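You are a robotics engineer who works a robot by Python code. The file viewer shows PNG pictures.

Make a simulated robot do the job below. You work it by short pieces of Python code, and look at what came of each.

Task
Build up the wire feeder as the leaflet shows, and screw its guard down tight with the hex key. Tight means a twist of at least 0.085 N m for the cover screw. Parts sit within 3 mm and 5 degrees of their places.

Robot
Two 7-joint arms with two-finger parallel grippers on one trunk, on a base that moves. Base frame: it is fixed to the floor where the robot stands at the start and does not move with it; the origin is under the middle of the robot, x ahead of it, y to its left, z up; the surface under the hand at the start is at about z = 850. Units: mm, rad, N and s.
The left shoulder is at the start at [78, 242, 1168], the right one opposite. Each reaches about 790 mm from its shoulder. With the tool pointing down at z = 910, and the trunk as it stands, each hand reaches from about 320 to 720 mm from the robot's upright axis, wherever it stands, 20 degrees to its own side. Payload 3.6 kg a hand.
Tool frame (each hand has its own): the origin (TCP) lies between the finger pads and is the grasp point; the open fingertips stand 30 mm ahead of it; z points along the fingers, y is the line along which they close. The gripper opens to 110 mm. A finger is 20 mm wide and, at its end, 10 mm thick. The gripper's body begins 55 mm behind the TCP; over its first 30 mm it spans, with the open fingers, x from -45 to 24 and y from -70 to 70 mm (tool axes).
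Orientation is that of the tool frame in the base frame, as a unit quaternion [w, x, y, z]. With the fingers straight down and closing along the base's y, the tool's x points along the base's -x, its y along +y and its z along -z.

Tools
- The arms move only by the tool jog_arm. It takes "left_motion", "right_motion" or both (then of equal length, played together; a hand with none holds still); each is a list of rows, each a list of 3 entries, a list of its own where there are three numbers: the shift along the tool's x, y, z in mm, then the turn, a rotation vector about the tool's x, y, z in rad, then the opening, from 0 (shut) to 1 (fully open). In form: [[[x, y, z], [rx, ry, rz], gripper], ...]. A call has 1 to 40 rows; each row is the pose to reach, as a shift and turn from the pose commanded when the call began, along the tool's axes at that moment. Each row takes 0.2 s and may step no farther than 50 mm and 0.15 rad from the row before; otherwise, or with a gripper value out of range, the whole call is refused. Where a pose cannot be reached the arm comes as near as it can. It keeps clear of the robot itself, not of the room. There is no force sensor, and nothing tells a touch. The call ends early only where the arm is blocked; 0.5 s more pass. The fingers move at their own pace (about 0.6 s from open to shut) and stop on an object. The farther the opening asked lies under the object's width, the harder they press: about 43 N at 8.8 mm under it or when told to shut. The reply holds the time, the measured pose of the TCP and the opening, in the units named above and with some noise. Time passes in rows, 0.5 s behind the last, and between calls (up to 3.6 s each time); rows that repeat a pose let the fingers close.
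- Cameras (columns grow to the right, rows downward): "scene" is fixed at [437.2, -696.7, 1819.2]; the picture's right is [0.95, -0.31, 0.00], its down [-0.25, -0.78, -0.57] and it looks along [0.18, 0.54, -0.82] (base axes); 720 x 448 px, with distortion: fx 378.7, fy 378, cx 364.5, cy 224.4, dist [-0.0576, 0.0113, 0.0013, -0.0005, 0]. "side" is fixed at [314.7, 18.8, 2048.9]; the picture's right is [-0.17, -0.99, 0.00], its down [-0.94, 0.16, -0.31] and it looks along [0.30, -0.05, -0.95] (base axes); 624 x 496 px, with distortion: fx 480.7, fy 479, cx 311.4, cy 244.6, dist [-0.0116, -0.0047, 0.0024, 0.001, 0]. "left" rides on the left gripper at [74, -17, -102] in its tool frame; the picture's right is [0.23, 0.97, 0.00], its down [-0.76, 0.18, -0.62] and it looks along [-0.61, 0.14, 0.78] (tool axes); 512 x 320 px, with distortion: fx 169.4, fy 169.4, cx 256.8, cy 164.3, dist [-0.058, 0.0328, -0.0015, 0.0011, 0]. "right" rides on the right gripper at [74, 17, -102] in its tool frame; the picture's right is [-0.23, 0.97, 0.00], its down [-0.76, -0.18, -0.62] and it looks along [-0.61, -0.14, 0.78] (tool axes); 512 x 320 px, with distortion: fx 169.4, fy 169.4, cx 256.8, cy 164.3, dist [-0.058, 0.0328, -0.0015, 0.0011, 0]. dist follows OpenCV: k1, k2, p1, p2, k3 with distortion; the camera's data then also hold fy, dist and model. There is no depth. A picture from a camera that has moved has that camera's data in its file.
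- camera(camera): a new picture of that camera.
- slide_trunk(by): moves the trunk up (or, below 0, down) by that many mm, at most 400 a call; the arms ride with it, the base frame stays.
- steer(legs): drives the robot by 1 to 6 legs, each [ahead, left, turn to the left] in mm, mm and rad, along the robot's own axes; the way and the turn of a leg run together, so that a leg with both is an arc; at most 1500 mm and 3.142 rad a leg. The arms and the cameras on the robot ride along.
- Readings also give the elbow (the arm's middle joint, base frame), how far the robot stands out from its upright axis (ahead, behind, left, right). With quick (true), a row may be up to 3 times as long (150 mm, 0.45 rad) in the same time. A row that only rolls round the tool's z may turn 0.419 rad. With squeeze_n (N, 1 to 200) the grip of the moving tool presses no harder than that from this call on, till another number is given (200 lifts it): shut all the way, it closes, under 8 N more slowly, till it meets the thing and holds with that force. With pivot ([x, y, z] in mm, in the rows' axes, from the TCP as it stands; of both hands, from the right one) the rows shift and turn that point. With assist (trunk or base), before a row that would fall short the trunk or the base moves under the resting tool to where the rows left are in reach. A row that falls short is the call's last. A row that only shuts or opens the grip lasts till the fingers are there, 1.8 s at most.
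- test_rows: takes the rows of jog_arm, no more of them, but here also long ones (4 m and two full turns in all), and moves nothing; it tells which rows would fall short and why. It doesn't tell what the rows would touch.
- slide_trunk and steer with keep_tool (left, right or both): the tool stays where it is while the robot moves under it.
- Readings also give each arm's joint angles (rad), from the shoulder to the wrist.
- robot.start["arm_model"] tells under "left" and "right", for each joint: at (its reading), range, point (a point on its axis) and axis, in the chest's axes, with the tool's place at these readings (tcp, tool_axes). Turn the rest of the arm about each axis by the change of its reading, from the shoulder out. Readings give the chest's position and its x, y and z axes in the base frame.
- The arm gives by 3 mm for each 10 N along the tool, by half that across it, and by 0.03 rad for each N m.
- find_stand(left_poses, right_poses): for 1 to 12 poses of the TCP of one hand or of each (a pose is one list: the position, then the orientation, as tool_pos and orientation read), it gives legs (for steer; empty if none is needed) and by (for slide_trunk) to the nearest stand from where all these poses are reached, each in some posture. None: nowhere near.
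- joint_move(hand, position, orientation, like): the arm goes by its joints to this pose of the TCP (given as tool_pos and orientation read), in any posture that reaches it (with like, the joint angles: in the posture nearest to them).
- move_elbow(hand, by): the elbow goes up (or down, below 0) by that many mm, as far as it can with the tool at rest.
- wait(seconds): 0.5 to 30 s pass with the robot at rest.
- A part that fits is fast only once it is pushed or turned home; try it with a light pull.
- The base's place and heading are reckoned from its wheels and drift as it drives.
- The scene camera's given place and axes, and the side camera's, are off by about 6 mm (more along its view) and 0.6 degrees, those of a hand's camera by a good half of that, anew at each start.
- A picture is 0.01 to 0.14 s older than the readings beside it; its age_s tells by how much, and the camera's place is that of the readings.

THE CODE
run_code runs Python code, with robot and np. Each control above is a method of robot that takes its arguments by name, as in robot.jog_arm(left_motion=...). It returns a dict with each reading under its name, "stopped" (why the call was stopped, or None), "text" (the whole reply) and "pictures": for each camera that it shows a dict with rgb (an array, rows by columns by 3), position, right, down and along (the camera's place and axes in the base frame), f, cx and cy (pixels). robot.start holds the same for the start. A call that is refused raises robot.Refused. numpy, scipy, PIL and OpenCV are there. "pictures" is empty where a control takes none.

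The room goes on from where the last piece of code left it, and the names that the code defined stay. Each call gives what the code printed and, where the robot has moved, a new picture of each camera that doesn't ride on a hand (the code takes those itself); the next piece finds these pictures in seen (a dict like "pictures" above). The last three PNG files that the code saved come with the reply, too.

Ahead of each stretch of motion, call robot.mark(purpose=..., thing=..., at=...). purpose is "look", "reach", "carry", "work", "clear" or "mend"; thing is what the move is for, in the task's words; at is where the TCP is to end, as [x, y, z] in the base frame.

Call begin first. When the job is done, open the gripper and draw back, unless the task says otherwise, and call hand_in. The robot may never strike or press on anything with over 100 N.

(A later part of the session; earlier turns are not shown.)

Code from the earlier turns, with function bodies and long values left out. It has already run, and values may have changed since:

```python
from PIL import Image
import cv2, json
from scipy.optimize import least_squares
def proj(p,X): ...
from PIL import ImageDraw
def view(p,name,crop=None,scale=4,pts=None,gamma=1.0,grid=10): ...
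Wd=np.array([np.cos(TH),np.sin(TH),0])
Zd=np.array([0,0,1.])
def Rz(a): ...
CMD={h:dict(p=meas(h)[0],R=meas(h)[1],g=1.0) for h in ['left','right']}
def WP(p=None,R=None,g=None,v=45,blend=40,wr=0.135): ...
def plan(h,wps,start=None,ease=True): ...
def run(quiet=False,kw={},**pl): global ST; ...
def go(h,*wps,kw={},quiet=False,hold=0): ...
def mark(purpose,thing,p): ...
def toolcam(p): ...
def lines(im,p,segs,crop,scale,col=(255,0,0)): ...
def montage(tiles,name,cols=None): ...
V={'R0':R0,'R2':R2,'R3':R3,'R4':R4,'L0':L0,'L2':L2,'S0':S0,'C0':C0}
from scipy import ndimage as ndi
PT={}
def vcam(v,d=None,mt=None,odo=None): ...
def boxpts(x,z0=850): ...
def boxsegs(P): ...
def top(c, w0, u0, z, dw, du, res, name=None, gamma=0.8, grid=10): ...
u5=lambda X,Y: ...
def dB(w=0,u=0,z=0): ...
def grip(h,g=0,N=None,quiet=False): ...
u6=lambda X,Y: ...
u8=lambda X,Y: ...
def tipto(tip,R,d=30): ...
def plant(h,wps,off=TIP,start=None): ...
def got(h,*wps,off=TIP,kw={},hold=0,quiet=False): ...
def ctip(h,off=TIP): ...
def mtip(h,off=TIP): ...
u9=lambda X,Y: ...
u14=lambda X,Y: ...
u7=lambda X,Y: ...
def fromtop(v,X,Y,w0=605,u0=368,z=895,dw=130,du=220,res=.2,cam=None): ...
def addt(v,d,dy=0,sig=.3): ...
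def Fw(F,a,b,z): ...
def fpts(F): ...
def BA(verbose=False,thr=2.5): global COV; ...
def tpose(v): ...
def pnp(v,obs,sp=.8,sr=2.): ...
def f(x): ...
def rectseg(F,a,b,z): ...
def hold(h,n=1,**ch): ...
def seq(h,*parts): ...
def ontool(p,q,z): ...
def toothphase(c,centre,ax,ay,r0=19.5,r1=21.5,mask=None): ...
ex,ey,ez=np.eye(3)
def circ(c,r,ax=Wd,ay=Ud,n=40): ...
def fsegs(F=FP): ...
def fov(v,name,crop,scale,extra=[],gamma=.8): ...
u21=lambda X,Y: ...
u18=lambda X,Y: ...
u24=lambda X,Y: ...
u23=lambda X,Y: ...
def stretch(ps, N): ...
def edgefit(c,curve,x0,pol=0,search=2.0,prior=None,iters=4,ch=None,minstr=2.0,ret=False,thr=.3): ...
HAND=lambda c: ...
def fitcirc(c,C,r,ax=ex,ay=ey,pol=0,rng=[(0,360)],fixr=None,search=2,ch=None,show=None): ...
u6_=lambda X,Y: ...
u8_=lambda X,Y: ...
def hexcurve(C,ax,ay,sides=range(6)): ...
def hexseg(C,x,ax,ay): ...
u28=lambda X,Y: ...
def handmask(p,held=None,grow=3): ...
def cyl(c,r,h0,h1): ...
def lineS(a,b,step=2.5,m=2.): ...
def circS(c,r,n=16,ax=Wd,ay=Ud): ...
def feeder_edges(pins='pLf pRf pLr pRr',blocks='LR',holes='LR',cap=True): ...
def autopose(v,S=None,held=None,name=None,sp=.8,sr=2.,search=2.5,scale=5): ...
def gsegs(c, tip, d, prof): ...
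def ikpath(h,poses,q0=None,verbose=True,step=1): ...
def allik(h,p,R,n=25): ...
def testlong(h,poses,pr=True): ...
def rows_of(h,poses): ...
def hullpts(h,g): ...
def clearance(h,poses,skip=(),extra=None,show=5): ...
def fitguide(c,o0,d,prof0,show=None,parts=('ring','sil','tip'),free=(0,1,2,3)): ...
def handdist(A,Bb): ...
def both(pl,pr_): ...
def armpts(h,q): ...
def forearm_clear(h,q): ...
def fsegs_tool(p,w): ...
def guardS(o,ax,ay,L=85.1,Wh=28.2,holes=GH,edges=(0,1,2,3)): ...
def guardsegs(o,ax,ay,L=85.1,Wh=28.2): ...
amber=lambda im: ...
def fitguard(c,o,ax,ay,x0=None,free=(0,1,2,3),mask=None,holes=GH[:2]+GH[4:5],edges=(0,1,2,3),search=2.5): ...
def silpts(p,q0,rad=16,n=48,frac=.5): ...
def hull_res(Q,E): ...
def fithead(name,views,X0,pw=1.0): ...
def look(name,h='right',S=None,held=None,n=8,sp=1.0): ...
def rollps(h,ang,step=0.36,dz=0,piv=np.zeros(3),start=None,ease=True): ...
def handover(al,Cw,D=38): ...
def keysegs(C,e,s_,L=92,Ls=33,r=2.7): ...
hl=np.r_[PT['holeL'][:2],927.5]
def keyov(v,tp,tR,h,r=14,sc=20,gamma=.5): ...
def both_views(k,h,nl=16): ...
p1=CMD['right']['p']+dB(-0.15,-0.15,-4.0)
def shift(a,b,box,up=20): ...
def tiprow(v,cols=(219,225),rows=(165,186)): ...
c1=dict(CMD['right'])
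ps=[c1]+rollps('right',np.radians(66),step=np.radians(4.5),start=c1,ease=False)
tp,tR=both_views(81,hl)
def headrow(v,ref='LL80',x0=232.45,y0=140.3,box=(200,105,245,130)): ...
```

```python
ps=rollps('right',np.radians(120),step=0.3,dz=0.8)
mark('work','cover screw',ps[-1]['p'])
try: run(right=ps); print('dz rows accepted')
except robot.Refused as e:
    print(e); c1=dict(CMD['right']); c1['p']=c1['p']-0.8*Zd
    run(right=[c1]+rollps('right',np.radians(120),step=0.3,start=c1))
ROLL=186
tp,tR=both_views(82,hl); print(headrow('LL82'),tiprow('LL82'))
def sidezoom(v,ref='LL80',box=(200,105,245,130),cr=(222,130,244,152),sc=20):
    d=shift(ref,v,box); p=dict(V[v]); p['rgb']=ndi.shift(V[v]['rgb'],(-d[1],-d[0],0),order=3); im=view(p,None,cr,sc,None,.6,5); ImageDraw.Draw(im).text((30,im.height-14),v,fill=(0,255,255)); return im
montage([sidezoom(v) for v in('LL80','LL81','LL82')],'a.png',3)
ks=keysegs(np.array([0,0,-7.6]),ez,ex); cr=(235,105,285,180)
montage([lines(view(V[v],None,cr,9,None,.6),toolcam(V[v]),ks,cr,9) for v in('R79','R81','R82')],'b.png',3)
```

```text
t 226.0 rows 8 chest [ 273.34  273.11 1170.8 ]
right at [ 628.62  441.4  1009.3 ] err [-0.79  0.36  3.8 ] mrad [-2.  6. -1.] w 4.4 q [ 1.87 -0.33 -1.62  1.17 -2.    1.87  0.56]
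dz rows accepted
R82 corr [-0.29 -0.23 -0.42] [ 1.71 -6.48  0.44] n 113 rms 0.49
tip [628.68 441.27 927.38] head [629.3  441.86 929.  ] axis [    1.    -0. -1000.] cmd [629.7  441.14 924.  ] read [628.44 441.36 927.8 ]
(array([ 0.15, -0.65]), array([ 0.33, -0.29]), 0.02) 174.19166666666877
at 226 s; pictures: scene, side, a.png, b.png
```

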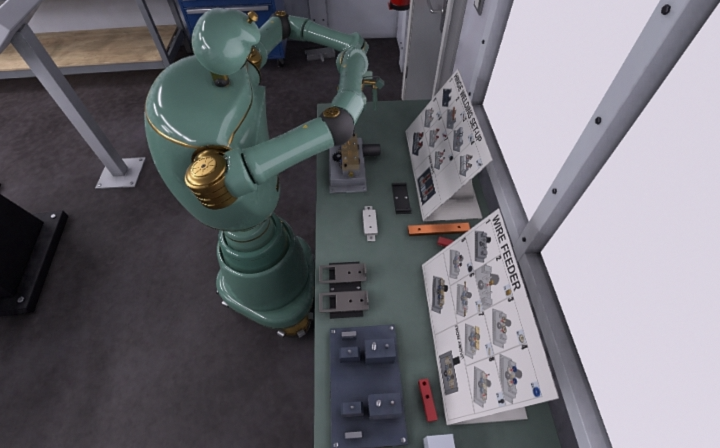

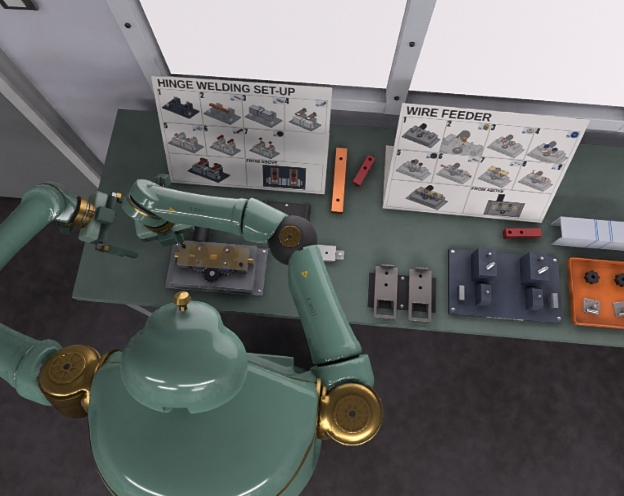

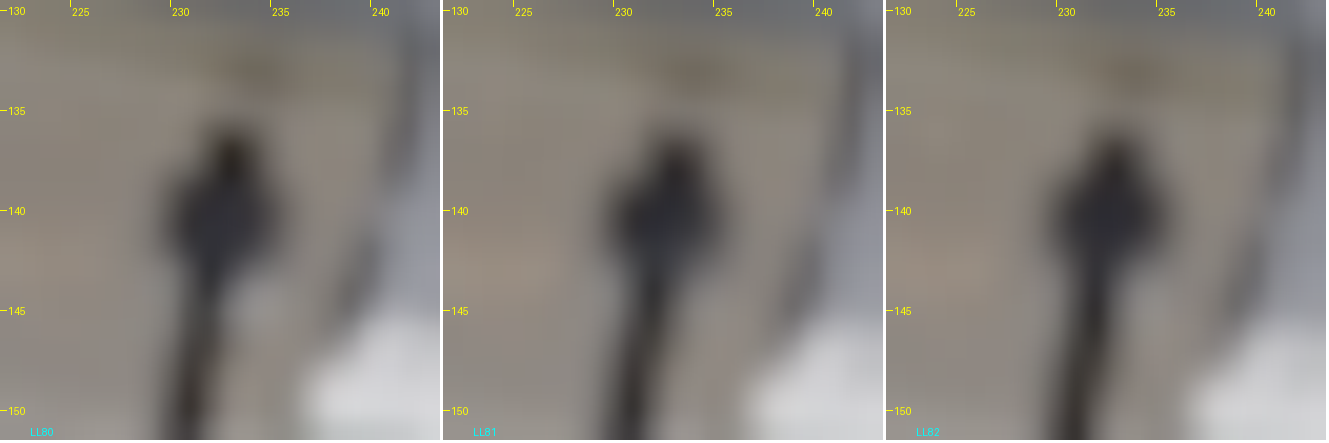

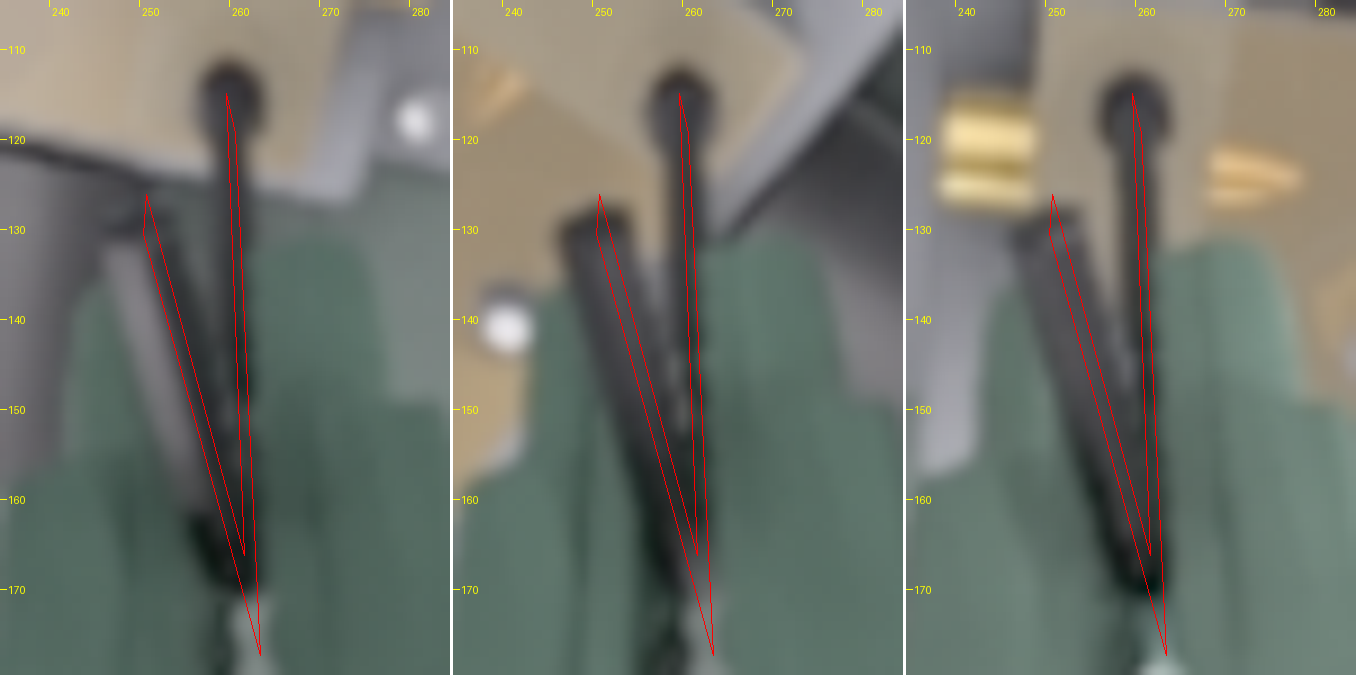

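```python
ps=rollps('right',np.radians(114),step=0.3,dz=0.2)
print(robot.test_rows(right_motion=rows_of('right',ps))['text'])
mark('work','cover screw',ps[-1]['p']); run(right=ps); ROLL=300
tp,tR=both_views(83,hl,24); print(headrow('LL83'),tiprow('LL83'))
montage([sidezoom(v) for v in('LL80','LL81','LL82','LL83')],'a.png',2)
montage([lines(view(V[v],None,cr,9,None,.6),toolcam(V[v]),ks,cr,9) for v in('R81','R82','R83')],'b.png',3)
```

```text
every row is in reach
t 227.9 rows 8 chest [ 273.51  273.26 1170.5 ]
right at [ 629.28  444.05 1008.4 ] err [-0.14  3.01  3.1 ] mrad [ 0.  0. -5.] w 4.4 q [ 1.74 -0.34 -1.46  1.16 -2.3   2.06  2.46]
R83 corr [ 0.24 -2.24  2.56] [-0.31 -0.18  0.59] n 95 rms 0.26
tip [629.51 441.49 929.46] head [629.3  441.86 929.  ] axis [    0.    -0. -1000.] cmd [629.39 440.74 923.8 ] read [629.25 443.75 926.9 ]
(array([ 0.1 , -0.59]), array([-0.06, -0.61]), -0.34) 173.800000000002
at 228 s; pictures: scene, side, a.png, b.png
```

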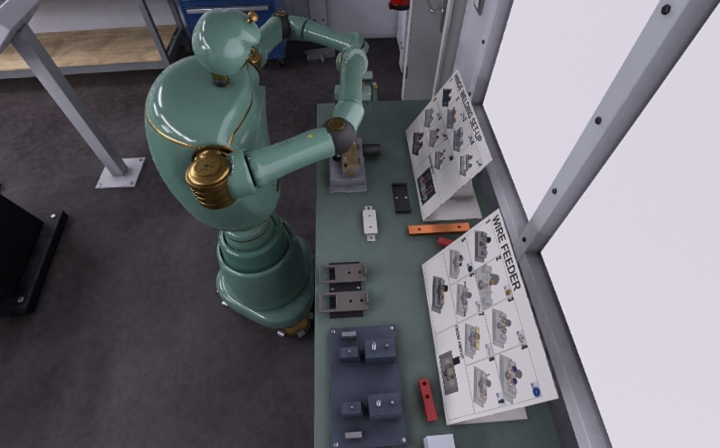

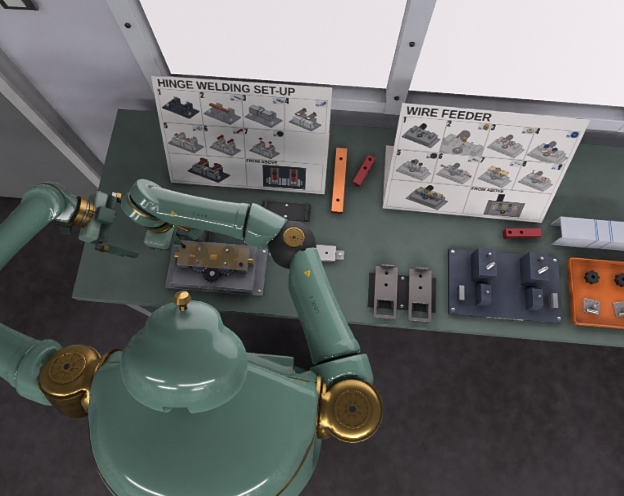

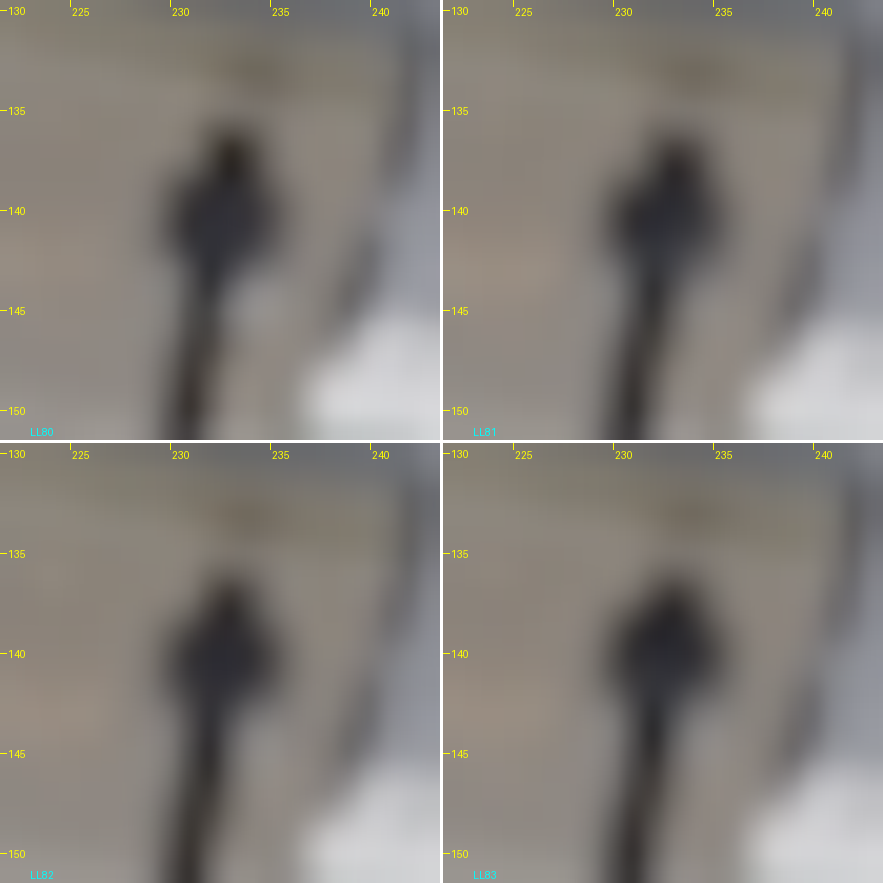

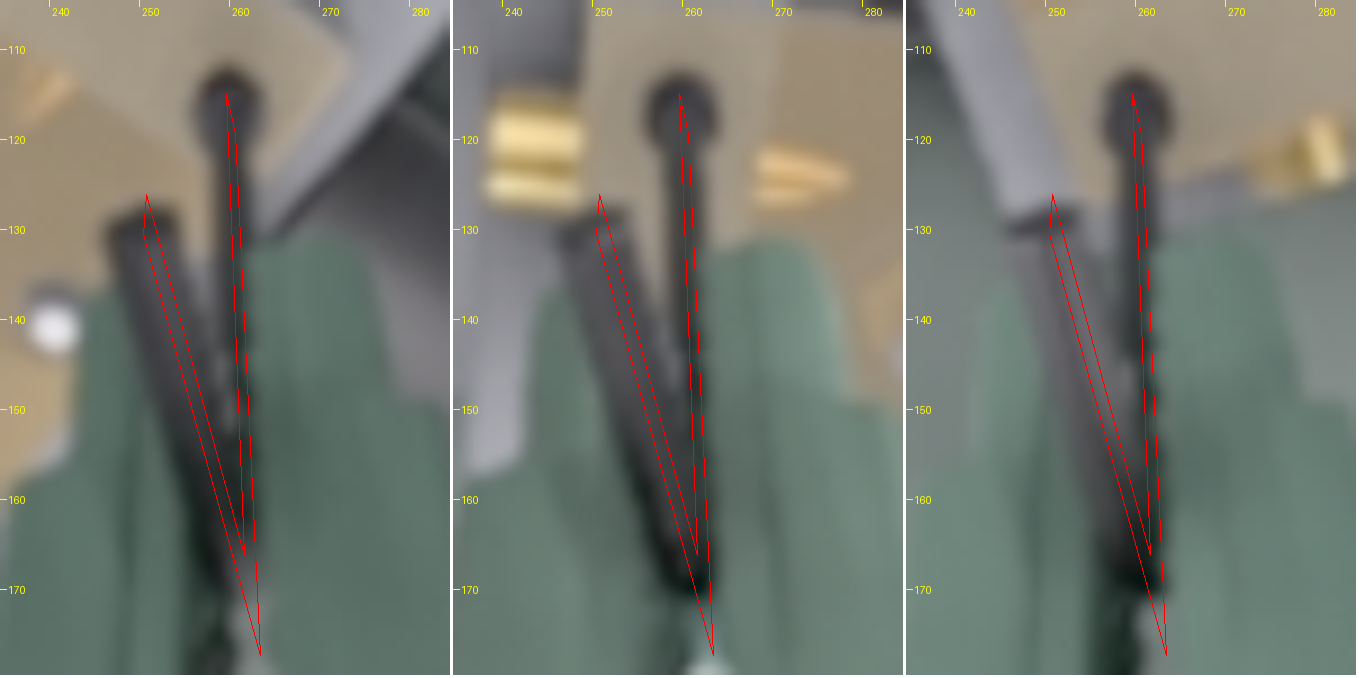

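```python
def render_screw(c,hxy,zg,zh,win,key=True,rs=2.5,rh=4.4,hh=5.0,rk=2.15,dxy=(0,0),ss=10):
    x0,y0,x1,y1=win; M=np.zeros(((y1-y0)*ss,(x1-x0)*ss),np.uint8)
    parts=[(zg,zh,rs),(zh,zh+hh,rh)]+([(zh+hh,zh+40,rk)] if key else [])
    for z0,z1,r in parts:
        if z1<=z0: continue
        P=np.r_[circ(np.r_[hxy,z0],r,ex,ey,24),circ(np.r_[hxy,z1],r,ex,ey,24)]
        q=((proj(c,P)+np.array(dxy)-np.array([x0,y0])+.5)*ss-.5)*16
        cv2.fillConvexPoly(M,cv2.convexHull(np.round(q).astype(np.int32)),255,cv2.LINE_AA,4)
    return M/255.
def fitscrew(v,c,hxy,win,d0,ref,box,zg=919.3,x0=None,key=True,free=('zh','dx','dy'),com=None,show=None):
    d=shift(ref,v,box)+np.array(d0); img=(V[v]['rgb'][win[1]:win[3],win[0]:win[2]].mean(2)/255)**2.2
    H,W=img.shape; yy,xx=np.mgrid[0:H,0:W]; pad=4; wn=(win[0]-pad,win[1]-pad,win[2]+pad,win[3]+pad)
    par=dict(zh=922.5,dx=0.,dy=0.,sig=0.7,rh=4.4,hh=5.0,rs=2.5); par.update(com or {})
    def model(p):
        M=render_screw(c,hxy,zg,p['zh'],wn,key,p['rs'],p['rh'],p['hh'],dxy=d+np.array([p['dx'],p['dy']]))
        M=ndi.gaussian_filter(M,p['sig']*10).reshape(H+2*pad,10,W+2*pad,10).mean((1,3))[pad:-pad,pad:-pad]
        A=np.stack([1-M,(1-M)*(xx-W/2),(1-M)*(yy-H/2),M],-1).reshape(-1,4); co=np.linalg.lstsq(A,img.ravel(),rcond=None)[0]; return (A@co).reshape(H,W)
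    def f(x): p=dict(par); p.update(zip(free,x)); return (model(p)-img).ravel()*100
    x=np.array([par[k] for k in free]); 
    for it in range(12):
        r=f(x); J=np.stack([(f(x+np.eye(len(x))[i]*.08)-f(x-np.eye(len(x))[i]*.08))/.16 for i in range(len(x))],1); st=np.linalg.lstsq(J,-r,rcond=None)[0]; x=x+np.clip(st,-.5,.5)
        if np.abs(st).max()<.005: break
    par.update(zip(free,x))
    if show is not None: show.append(Image.fromarray((np.clip(np.c_[img,model(par)],0,1)**(.6/2.2)*255).astype(np.uint8)).resize((W*2*16,H*16),Image.NEAREST).convert('RGB'))
    return {k:round(float(par[k]),2) for k in free},round(float(np.std(f(x))),2)
cL=vcam('L39'); boxL=(200,105,245,130); winL=(227,135,238,147); sh=[]
for v in('LL79','LL80','LL81','LL82','LL83'):
    print(v,fitscrew(v,cL,PT['holeL'][:2],winL,(-1.3,0.3),'LL80',boxL,free=('zh','dx','dy','sig','rh','hh'),com=dict(zh=923),show=sh))
montage(sh,'a.png',3)
```

```text
LL79 ({'zh': 924.25, 'dx': 0.51, 'dy': -0.61, 'sig': 0.75, 'rh': 4.91, 'hh': 5.07}, 0.39)
LL80 ({'zh': 924.1, 'dx': 0.39, 'dy': -0.63, 'sig': 0.68, 'rh': 4.94, 'hh': 5.08}, 0.59)
LL81 ({'zh': 923.79, 'dx': 0.43, 'dy': -0.27, 'sig': 0.79, 'rh': 4.84, 'hh': 5.25}, 0.37)
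LL82 ({'zh': 923.68, 'dx': 0.38, 'dy': -0.21, 'sig': 0.73, 'rh': 4.89, 'hh': 4.83}, 0.46)
LL83 ({'zh': 923.06, 'dx': 0.36, 'dy': -0.23, 'sig': 0.73, 'rh': 4.92, 'hh': 5.14}, 0.42)
at 228 s; pictures: a.png
```

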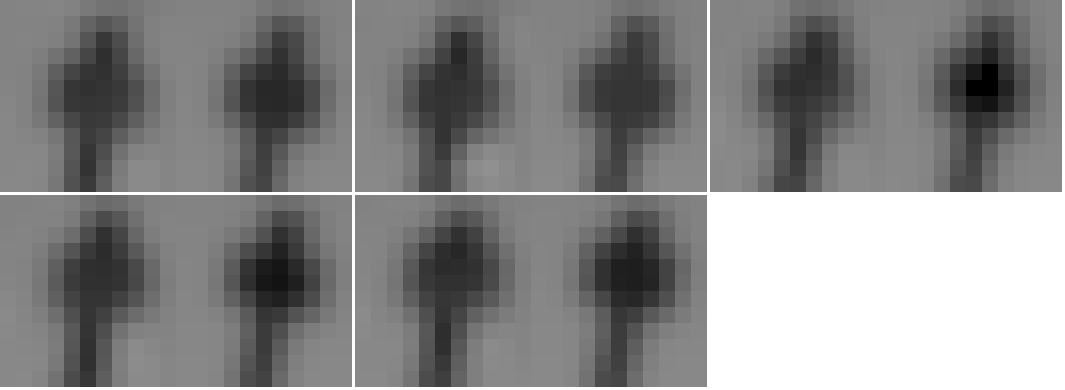

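```python
c0=dict(CMD['right']); ZIN=c0['p'][2]
up=plan('right',[WP(c0['p']+dB(0,0,3),c0['R']@Rz(np.radians(-2)),v=3.5,blend=0),WP(c0['p']+dB(0,0,7.5),v=4.5)])
back=rollps('right',np.radians(-300.5),step=0.4,start=up[-1])
mark('work','cover screw',c0['p']); run(right=up+back); ROLL=-2.5
tp,tR=both_views(84,hl,24)
com=dict(rh=4.9,hh=5.08,sig=.73)
print(fitscrew('LL84',cL,PT['holeL'][:2],(227,134,238,143),(-0.92,0.05),'LL80',boxL,key=False,free=('zh','dx','dy'),com=dict(com,zh=923)))
montage([keyov('R84',tp,tR,hl-Zd,12,22),sidezoom('LL84',cr=(220,130,244,154),sc=22)],'a.png',2)
```

```text
t 231.8 rows 18 chest [ 273.83  272.83 1169.3 ]
right at [ 629.16  440.92 1012.7 ] err [-0.26 -0.12 -0.1 ] mrad [-1.  2. -1.] w 4.4 q [ 2.02 -0.34 -1.77  1.17 -1.72  1.69 -2.69]
R84 corr [ 0.51 -0.22  1.3 ] [-0.11  0.26  0.27] n 143 rms 0.22
tip [629.23 440.5  932.5 ] head [629.3  441.86 929.  ] axis [   -2.    -1. -1000.] cmd [629.15 440.9  931.3 ] read [628.74 440.72 931.2 ]
({'zh': 923.8, 'dx': -0.1, 'dy': -0.21}, 0.64)
at 232 s; pictures: scene, side, a.png
```

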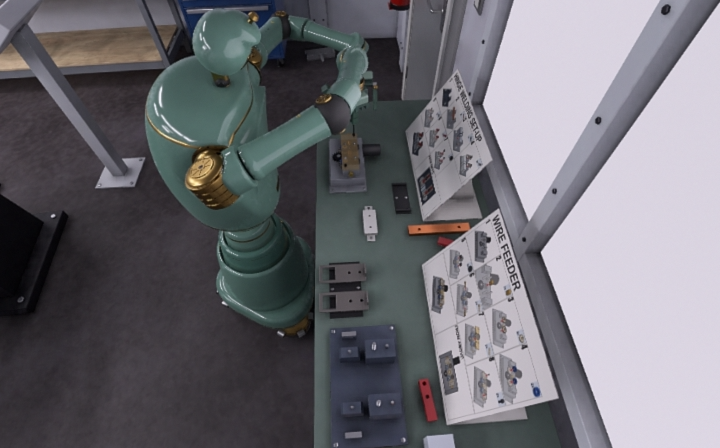

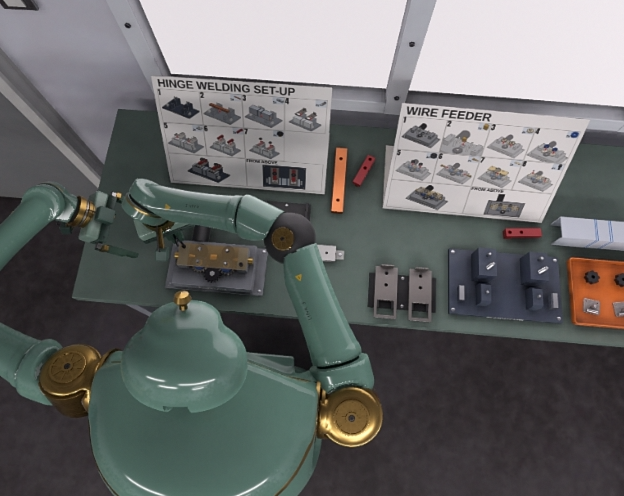

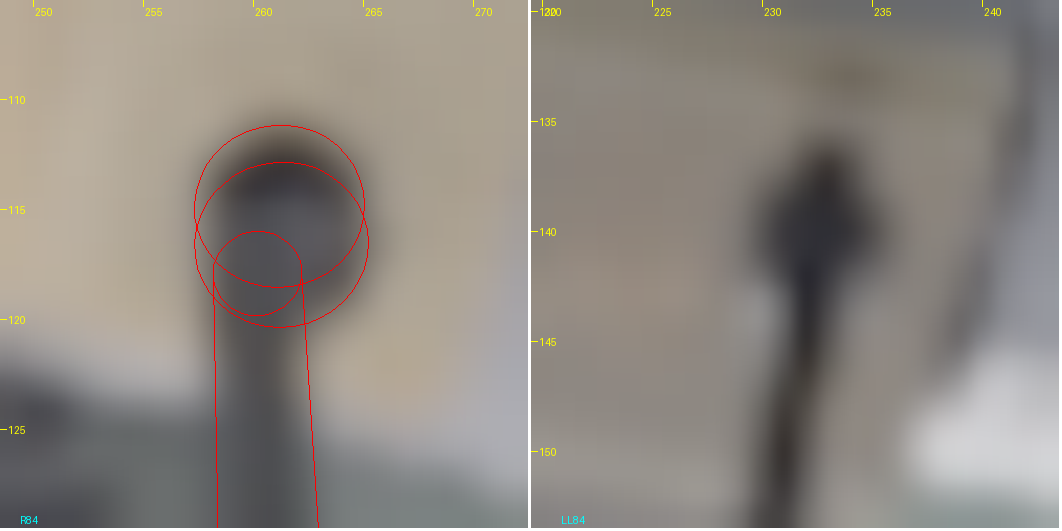

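```python
def render_screw(c,hxy,zg,zh,win,key=True,rs=2.5,rh=4.4,hh=5.0,rk=2.15,dxy=(0,0),ss=10,gap=0,kx=0):
    x0,y0,x1,y1=win; M=np.zeros(((y1-y0)*ss,(x1-x0)*ss),np.uint8)
    parts=[(zg,zh,rs,0),(zh,zh+hh,rh,0)]+([(zh+hh+gap,zh+40,rk,kx)] if key else [])
    for z0,z1,r,k in parts:
        if z1<=z0: continue
        P=np.r_[circ(np.r_[hxy,z0]+k*Wd,r,ex,ey,24),circ(np.r_[hxy,z1]+k*Wd,r,ex,ey,24)]
        q=((proj(c,P)+np.array(dxy)-np.array([x0,y0])+.5)*ss-.5)*16
        cv2.fillConvexPoly(M,cv2.convexHull(np.round(q).astype(np.int32)),255,cv2.LINE_AA,4)
    return M/255.
def fitscrew(v,c,hxy,win,d0,ref,box,zg=919.3,key=True,free=('zh','dx','dy'),com=None,show=None):
    d=shift(ref,v,box)+np.array(d0); img=(V[v]['rgb'][win[1]:win[3],win[0]:win[2]].mean(2)/255)**2.2
    H,W=img.shape; yy,xx=np.mgrid[0:H,0:W]; pad=4; wn=(win[0]-pad,win[1]-pad,win[2]+pad,win[3]+pad)
    par=dict(zh=922.5,dx=0.,dy=0.,sig=0.73,rh=4.9,hh=5.08,rs=2.5,gap=0.,kx=0.,rk=2.15); par.update(com or {})
    def model(p):
        M=render_screw(c,hxy,zg,p['zh'],wn,key,p['rs'],p['rh'],p['hh'],p['rk'],dxy=d+np.array([p['dx'],p['dy']]),gap=p['gap'],kx=p['kx'])
        M=ndi.gaussian_filter(M,p['sig']*10).reshape(H+2*pad,10,W+2*pad,10).mean((1,3))[pad:-pad,pad:-pad]
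        A=np.stack([1-M,(1-M)*(xx-W/2),(1-M)*(yy-H/2),M],-1).reshape(-1,4); co=np.linalg.lstsq(A,img.ravel(),rcond=None)[0]; return (A@co).reshape(H,W)
    def f(x): p=dict(par); p.update(zip(free,x)); return (model(p)-img).ravel()*100
    x=np.array([par[k] for k in free])
    for it in range(12):
        r=f(x); J=np.stack([(f(x+np.eye(len(x))[i]*.08)-f(x-np.eye(len(x))[i]*.08))/.16 for i in range(len(x))],1); st=np.linalg.lstsq(np.r_[J,np.eye(len(x))*.3],np.r_[-r,np.zeros(len(x))],rcond=None)[0]; x=x+np.clip(st,-.5,.5)
        if np.abs(st).max()<.005: break
    par.update(zip(free,x))
    if show is not None: show.append(Image.fromarray((np.clip(np.c_[img,model(par)],0,1)**(.6/2.2)*255).astype(np.uint8)).resize((W*2*16,H*16),Image.NEAREST).convert('RGB'))
    return {k:round(float(par[k]),2) for k in free},round(float(np.std(f(x))),2)
sh=[]; winL=(227,135,238,149)
for v,g_ in(('L39',5),('LL79',2),('LL80',0),('LL81',0),('LL82',0),('LL83',0),('LL84',2)):
    print(v,fitscrew(v,cL,PT['holeL'][:2],winL,(-0.92,0.0),'LL80',boxL,free=('zh','dx','dy','kx','rk')+(('gap',) if g_ else ()),com=dict(zh=923.5,gap=g_),show=sh),round(tiprow(v)-shift('LL80',v,boxL)[1],2))
montage(sh,'a.png',4)
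```

```text
L39 ({'zh': 923.64, 'dx': 0.02, 'dy': -0.26, 'kx': -0.37, 'rk': 2.69, 'gap': 7.03}, 2.32) 181.35
LL79 ({'zh': 924.22, 'dx': 0.09, 'dy': -0.31, 'kx': 0.23, 'rk': 2.39, 'gap': 1.75}, 0.56) 177.54
LL80 ({'zh': 924.16, 'dx': 0.14, 'dy': -0.38, 'kx': -0.25, 'rk': 2.12}, 0.72) 175.17
LL81 ({'zh': 923.81, 'dx': 0.07, 'dy': 0.06, 'kx': -0.07, 'rk': 2.39}, 0.67) 174.21
LL82 ({'zh': 923.54, 'dx': 0.04, 'dy': 0.05, 'kx': 0.01, 'rk': 2.43}, 0.66) 174.85
LL83 ({'zh': 923.09, 'dx': 0.0, 'dy': 0.06, 'kx': 0.03, 'rk': 2.37}, 0.79) 174.39
LL84 ({'zh': 923.25, 'dx': -0.06, 'dy': -0.14, 'kx': 0.49, 'rk': 2.26, 'gap': 1.84}, 0.85) 178.03
at 232 s; pictures: a.png
```

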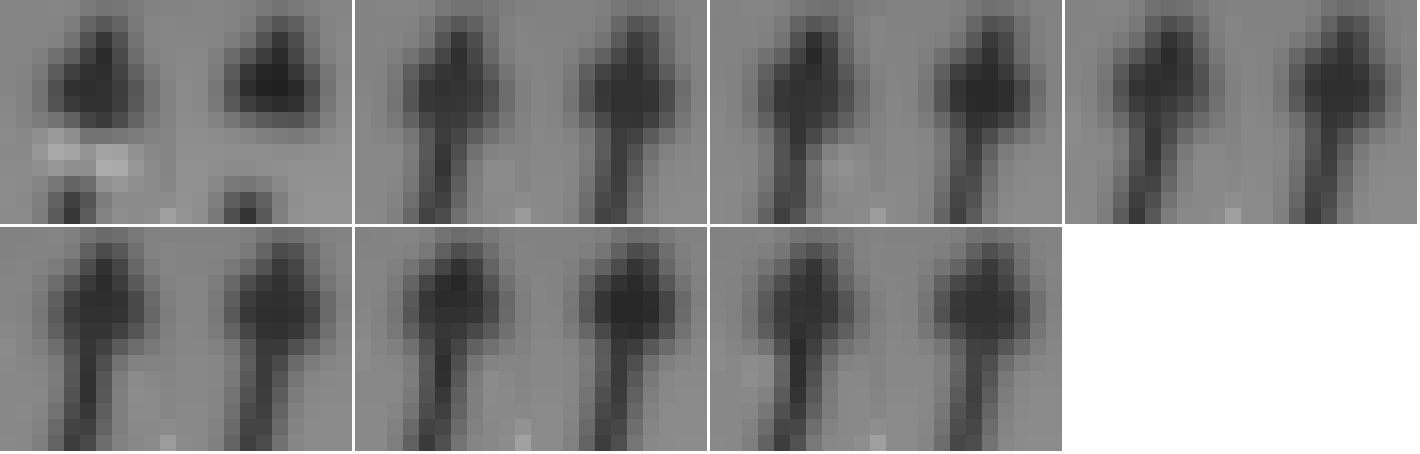

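```python
p1=CMD['right']['p']+dB(-0.3,1.5,0)
mark('work','cover screw',p1-7*Zd)
go('right',WP(p1,v=2))
tp,tR=both_views(85,hl,16)
def side(v,g_=0,zh=923): return fitscrew(v,cL,PT['holeL'][:2],winL,(-0.92,0.0),'LL80',boxL,free=('zh','dx','dy','kx')+(('gap',) if g_ else ()),com=dict(zh=zh,gap=g_,rk=2.35)),round(tiprow(v)-shift('LL80',v,boxL)[1],2)
print(side('LL85',2))
montage([keyov('R85',tp,tR,hl-Zd,12,22),sidezoom('LL85',cr=(220,130,244,154),sc=22)],'a.png',2)
```

```text
t 232.5 rows 1 chest [ 273.92  272.85 1169.3 ]
right at [ 631.2   443.41 1012.5 ] err [ 2.09  0.87 -0.3 ] mrad [-3.  1. -5.] w 4.4 q [ 2.02 -0.35 -1.78  1.16 -1.72  1.7  -2.69]
R85 corr [-2.05  0.02  1.13] [ 0.29  0.29 -0.55] n 144 rms 0.23
tip [628.77 443.11 932.13] head [629.3  441.86 929.  ] axis [   -1.    -2. -1000.] cmd [628.85 442.4  931.3 ] read [630.84 443.06 931.  ]
(({'zh': 923.24, 'dx': -0.09, 'dy': -0.14, 'kx': -0.33, 'gap': 2.03}, 1.09), np.float64(177.62))
at 232 s; pictures: scene, side, a.png
```

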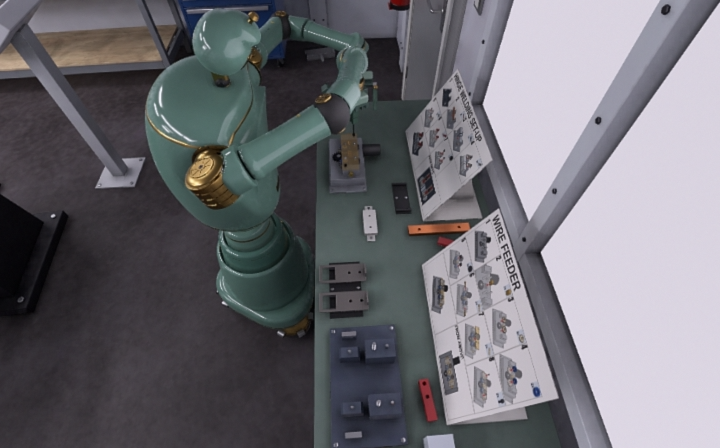

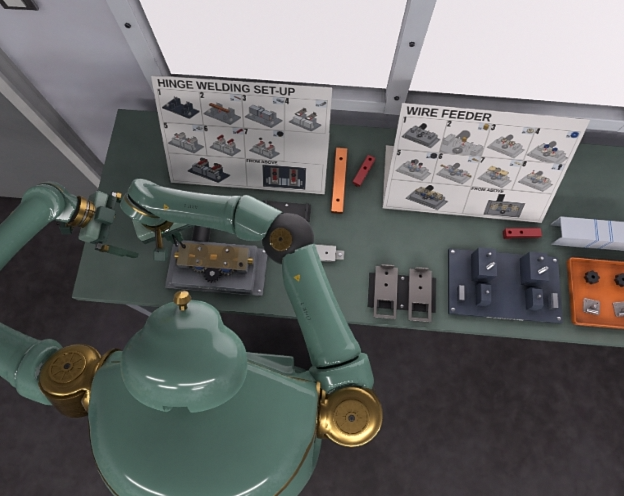

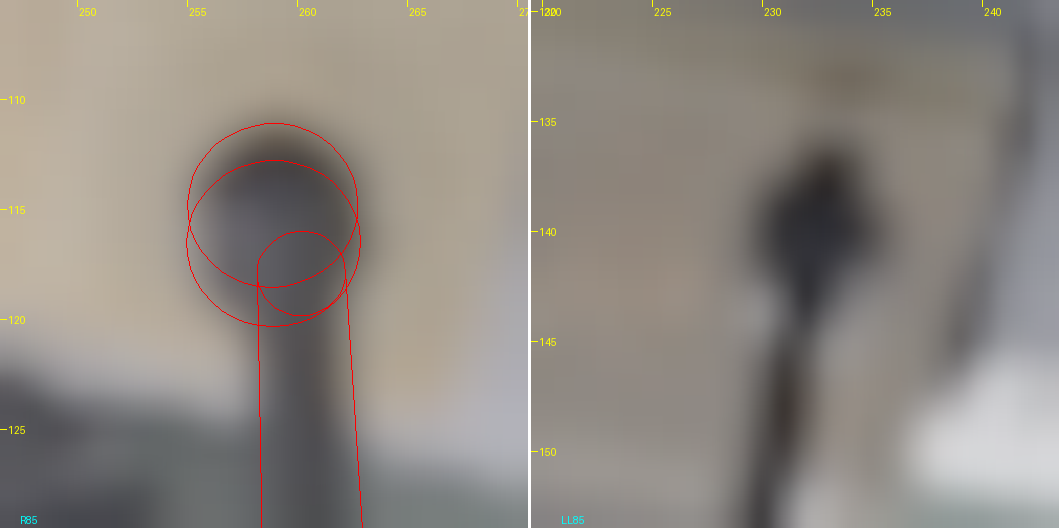

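```python
p0=CMD['right']['p'].copy(); p1=p0+dB(0.35,-1.05,-0.3); p2=p0+dB(0.35,-1.05,-7.0)
mark('work','cover screw',p2)
run(right=seq('right',[WP(p1,v=2)],('g',0,1),[WP(p2,v=2.0)]))
tp,tR=both_views(86,hl,16); print(side('LL86'))
montage([keyov('R86',tp,tR,hl-Zd,12,22),sidezoom('LL86',cr=(220,130,244,154),sc=22)],'a.png',2)
```

```text
t 234.0 rows 7 chest [ 274.19  272.2  1168.4 ]
right at [ 630.39  441.76 1008.2 ] err [0.92 0.27 2.4 ] mrad [-1.  4. -5.] w 4.4 q [ 2.01 -0.35 -1.78  1.15 -1.72  1.69 -2.69]
R86 corr [-0.73  0.71  2.02] [ 0.51  0.48 -1.22] n 143 rms 0.25
tip [629.05 442.25 928.72] head [629.3  441.86 929.  ] axis [   -4.    -1. -1000.] cmd [629.2  441.35 924.3 ] read [629.82 441.5  926.7 ]
(({'zh': 923.27, 'dx': 0.26, 'dy': -0.57, 'kx': 0.31}, 0.77), np.float64(173.22))
at 234 s; pictures: scene, side, a.png
```

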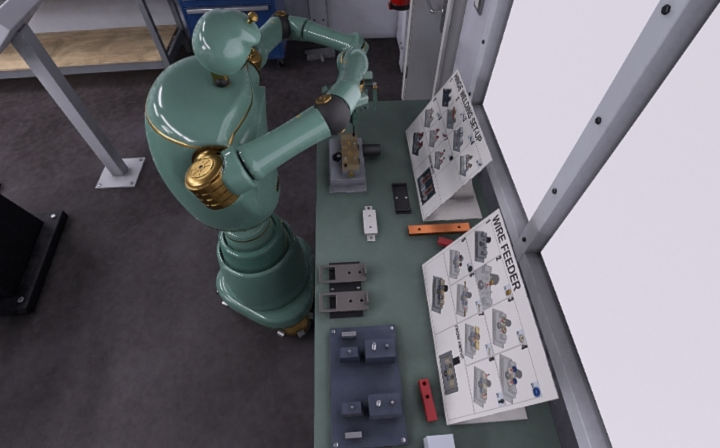

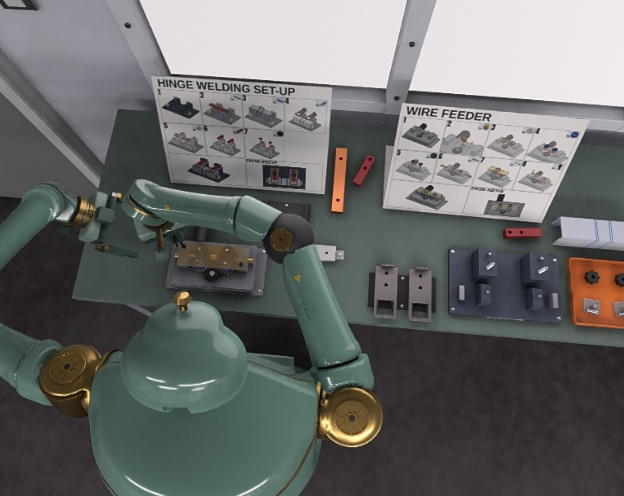

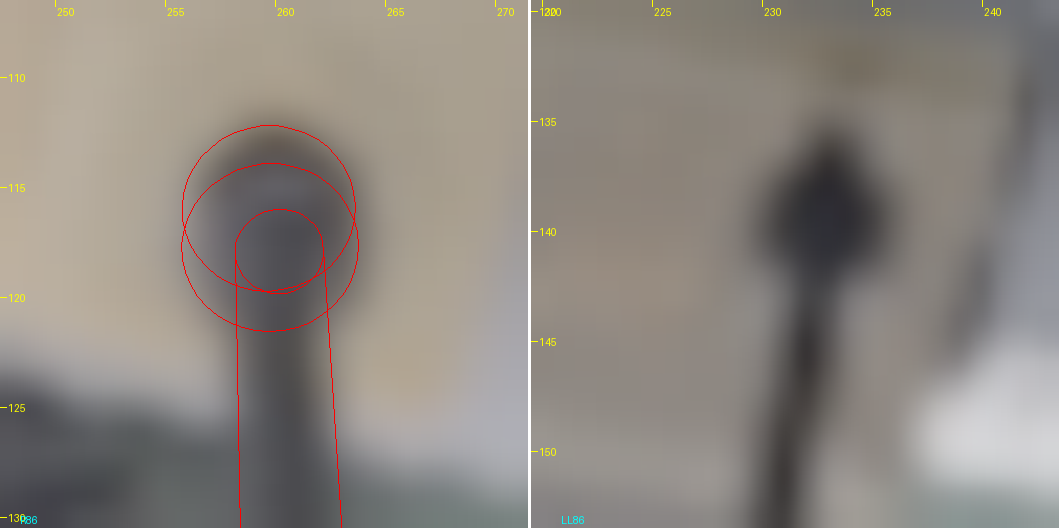

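```python
def headR(v):
    g=(V[v]['rgb'].mean(2)/255)**2.2; out=[]
    t=np.arange(108,126,.1)
    for x in(257.0,263.1):
        s=ndi.map_coordinates(g,[t,np.full_like(t,x)],order=3); bg=np.linspace(s[:15].mean(),s[-15:].mean(),len(t)); w=np.clip((bg-s)/bg-.12,0,None)*(np.abs(t-117)<6.5); out.append(((w*t).sum()/max(w.sum(),1e-9),w.sum()*.1))
    return round(float(sum(a*b for a,b in out)/sum(b for a,b in out)),2),[round(float(b),1) for a,b in out]
for k in range(78,87): print(k,headR('R%d'%k))
```

```text
78 (114.0, [4.0, 2.0])
79 (115.57, [3.3, 5.1])
80 (116.53, [3.4, 5.0])
81 (116.75, [5.5, 3.7])
82 (117.2, [6.6, 4.9])
83 (117.36, [5.5, 5.2])
84 (115.64, [0.0, 6.9])
85 (115.37, [5.3, 2.6])
86 (116.89, [3.8, 5.2])
at 234 s; pictures: none, as the robot has not moved
```

```python
def stroke(ang,dz,step=0.33):
    ps=rollps('right',np.radians(ang),step=step,dz=dz); mark('work','cover screw',ps[-1]['p']); return run(right=ps)
stroke(302.5,1.2)
tp,tR=both_views(87,hl,16); print(side('LL87',0,922.3),headR('R87'))
montage([sidezoom(v) for v in('LL83','LL87')],'a.png',2)
montage([lines(view(V[v],None,cr,9,None,.6),toolcam(V[v]),ks,cr,9) for v in('R83','R87')],'b.png',2)
```

```text
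t 237.8 rows 17 chest [ 274.39  272.25 1168.  ]
right at [ 630.65  442.75 1007.3 ] err [1.18 1.26 2.7 ] mrad [4. 2. 2.] w 4.4 q [ 1.75 -0.33 -1.47  1.16 -2.28  2.05  2.46]
R87 corr [-0.83 -1.34  3.32] [-0.35 -0.05  0.49] n 95 rms 0.26
tip [629.66 441.42 929.11] head [629.3  441.86 929.  ] axis [   -2.     4. -1000.] cmd [629.44 441.19 923.1 ] read [630.48 442.79 925.8 ]
(({'zh': 922.76, 'dx': 0.11, 'dy': -0.14, 'kx': 0.04}, 0.82), np.float64(173.62)) (117.53, [5.6, 5.7])
at 238 s; pictures: scene, side, a.png, b.png
```

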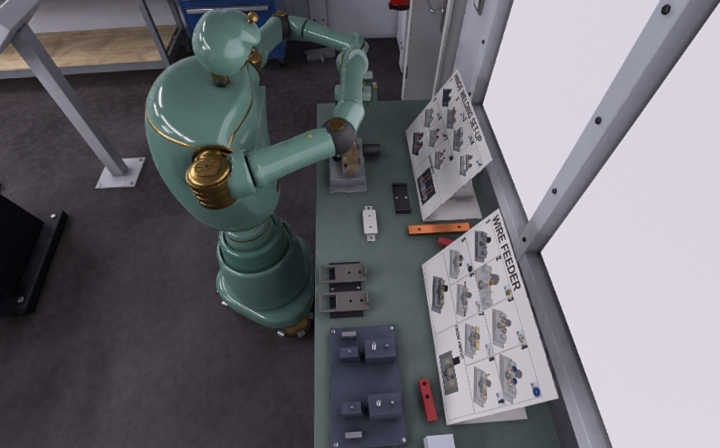

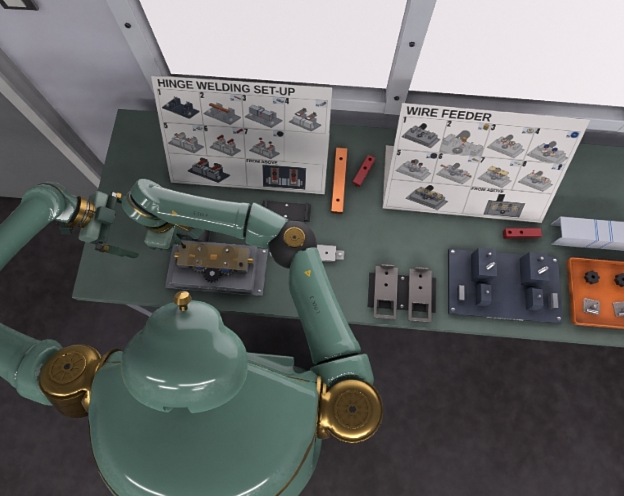

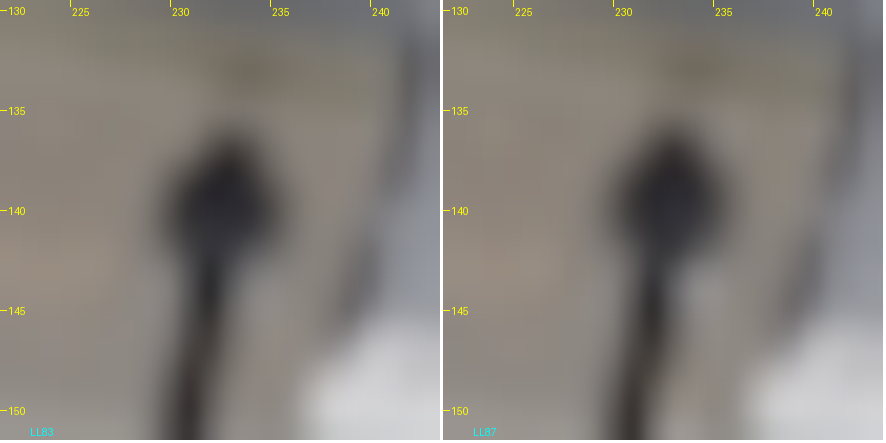

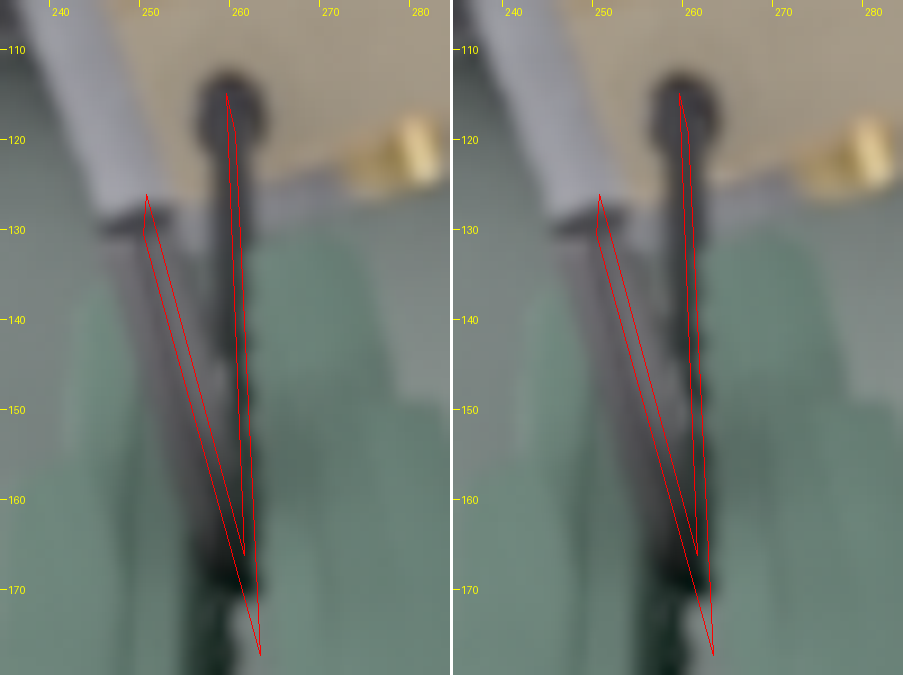

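```python
def reenter(back=302.5,lift=8.5,drop=8.0):
    c0=dict(CMD['right'])
    up=plan('right',[WP(c0['p']+dB(0,0,3),c0['R']@Rz(np.radians(-2)),v=3.5,blend=0),WP(c0['p']+dB(0,0,lift),v=5)])
    bk=rollps('right',np.radians(-(back-2)),step=0.4,start=up[-1])
    dn=plan('right',[WP(bk[-1]['p']+dB(0,0,-1.5),v=1.0,blend=0),WP(bk[-1]['p']+dB(0,0,-drop),v=2.2)],bk[-1])
    mark('work','cover screw',dn[-1]['p']); return run(right=up+bk+dn)
def legcol(v):
    """column of the short leg near its end, in the right camera (twist of the key in the pads)"""
    a=V[v]['rgb']; g=a.mean(2); out=[]
    for y in range(132,140):
        t=np.arange(240,259,.05); s=ndi.map_coordinates(a[...,1]-0.5*(a[...,0]+a[...,2]),[np.full_like(t,y),t],order=3); d=ndi.gaussian_filter1d(s,10,order=1)
        m=t<251; out.append(t[m][d[m].argmin()])
    return round(float(np.mean(out[-3:])),2)
reenter()
tp,tR=both_views(88,hl,12); print(side('LL88',0,922.5),headR('R88'))
if headR('R88')[0]>116.55:
    stroke(302.5,1.3)
    tp,tR=both_views(89,hl,16); print(side('LL89',0,921.8),headR('R89'))
    montage([sidezoom(v) for v in('LL83','LL87','LL89')],'a.png',3)
    montage([lines(view(V[v],None,cr,9,None,.6),toolcam(V[v]),ks,cr,9) for v in('R87','R89')],'b.png',2)
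```

```text
t 242.7 rows 24 chest [ 273.35  274.25 1169.8 ]
right at [ 631.04  442.44 1007.3 ] err [1.57 0.95 2.2 ] mrad [ 3.  3. -3.] w 4.4 q [ 2.01 -0.35 -1.79  1.16 -1.71  1.67 -2.68]
R88 corr [-1.61 -0.45  2.08] [0.07 0.54 0.46] n 141 rms 0.25
tip [628.85 442.1  927.88] head [629.3  441.86 929.  ] axis [   -4.     3. -1000.] cmd [629.2  441.35 923.6 ] read [630.51 442.55 925.8 ]
(({'zh': 922.61, 'dx': 0.03, 'dy': 0.06, 'kx': -0.1}, 0.75), np.float64(174.23)) (116.99, [4.4, 5.1])
t 246.5 rows 17 chest [ 273.02  273.14 1171.6 ]
right at [ 629.32  442.72 1006.5 ] err [-0.15  1.23  2.7 ] mrad [-2.  1. -1.] w 4.4 q [ 1.74 -0.33 -1.47  1.16 -2.3   2.05  2.46]
R89 corr [ 0.41 -0.83  2.97] [-0.18 -0.19  0.18] n 95 rms 0.28
tip [629.61 441.45 927.97] head [629.3  441.86 929.  ] axis [   -1.    -2. -1000.] cmd [629.44 441.19 922.3 ] read [629.19 442.29 925.  ]
(({'zh': 921.36, 'dx': 0.06, 'dy': -0.14, 'kx': 0.07}, 0.81), np.float64(173.24)) (117.66, [5.5, 6.1])
at 246 s; pictures: scene, side, a.png, b.png
```

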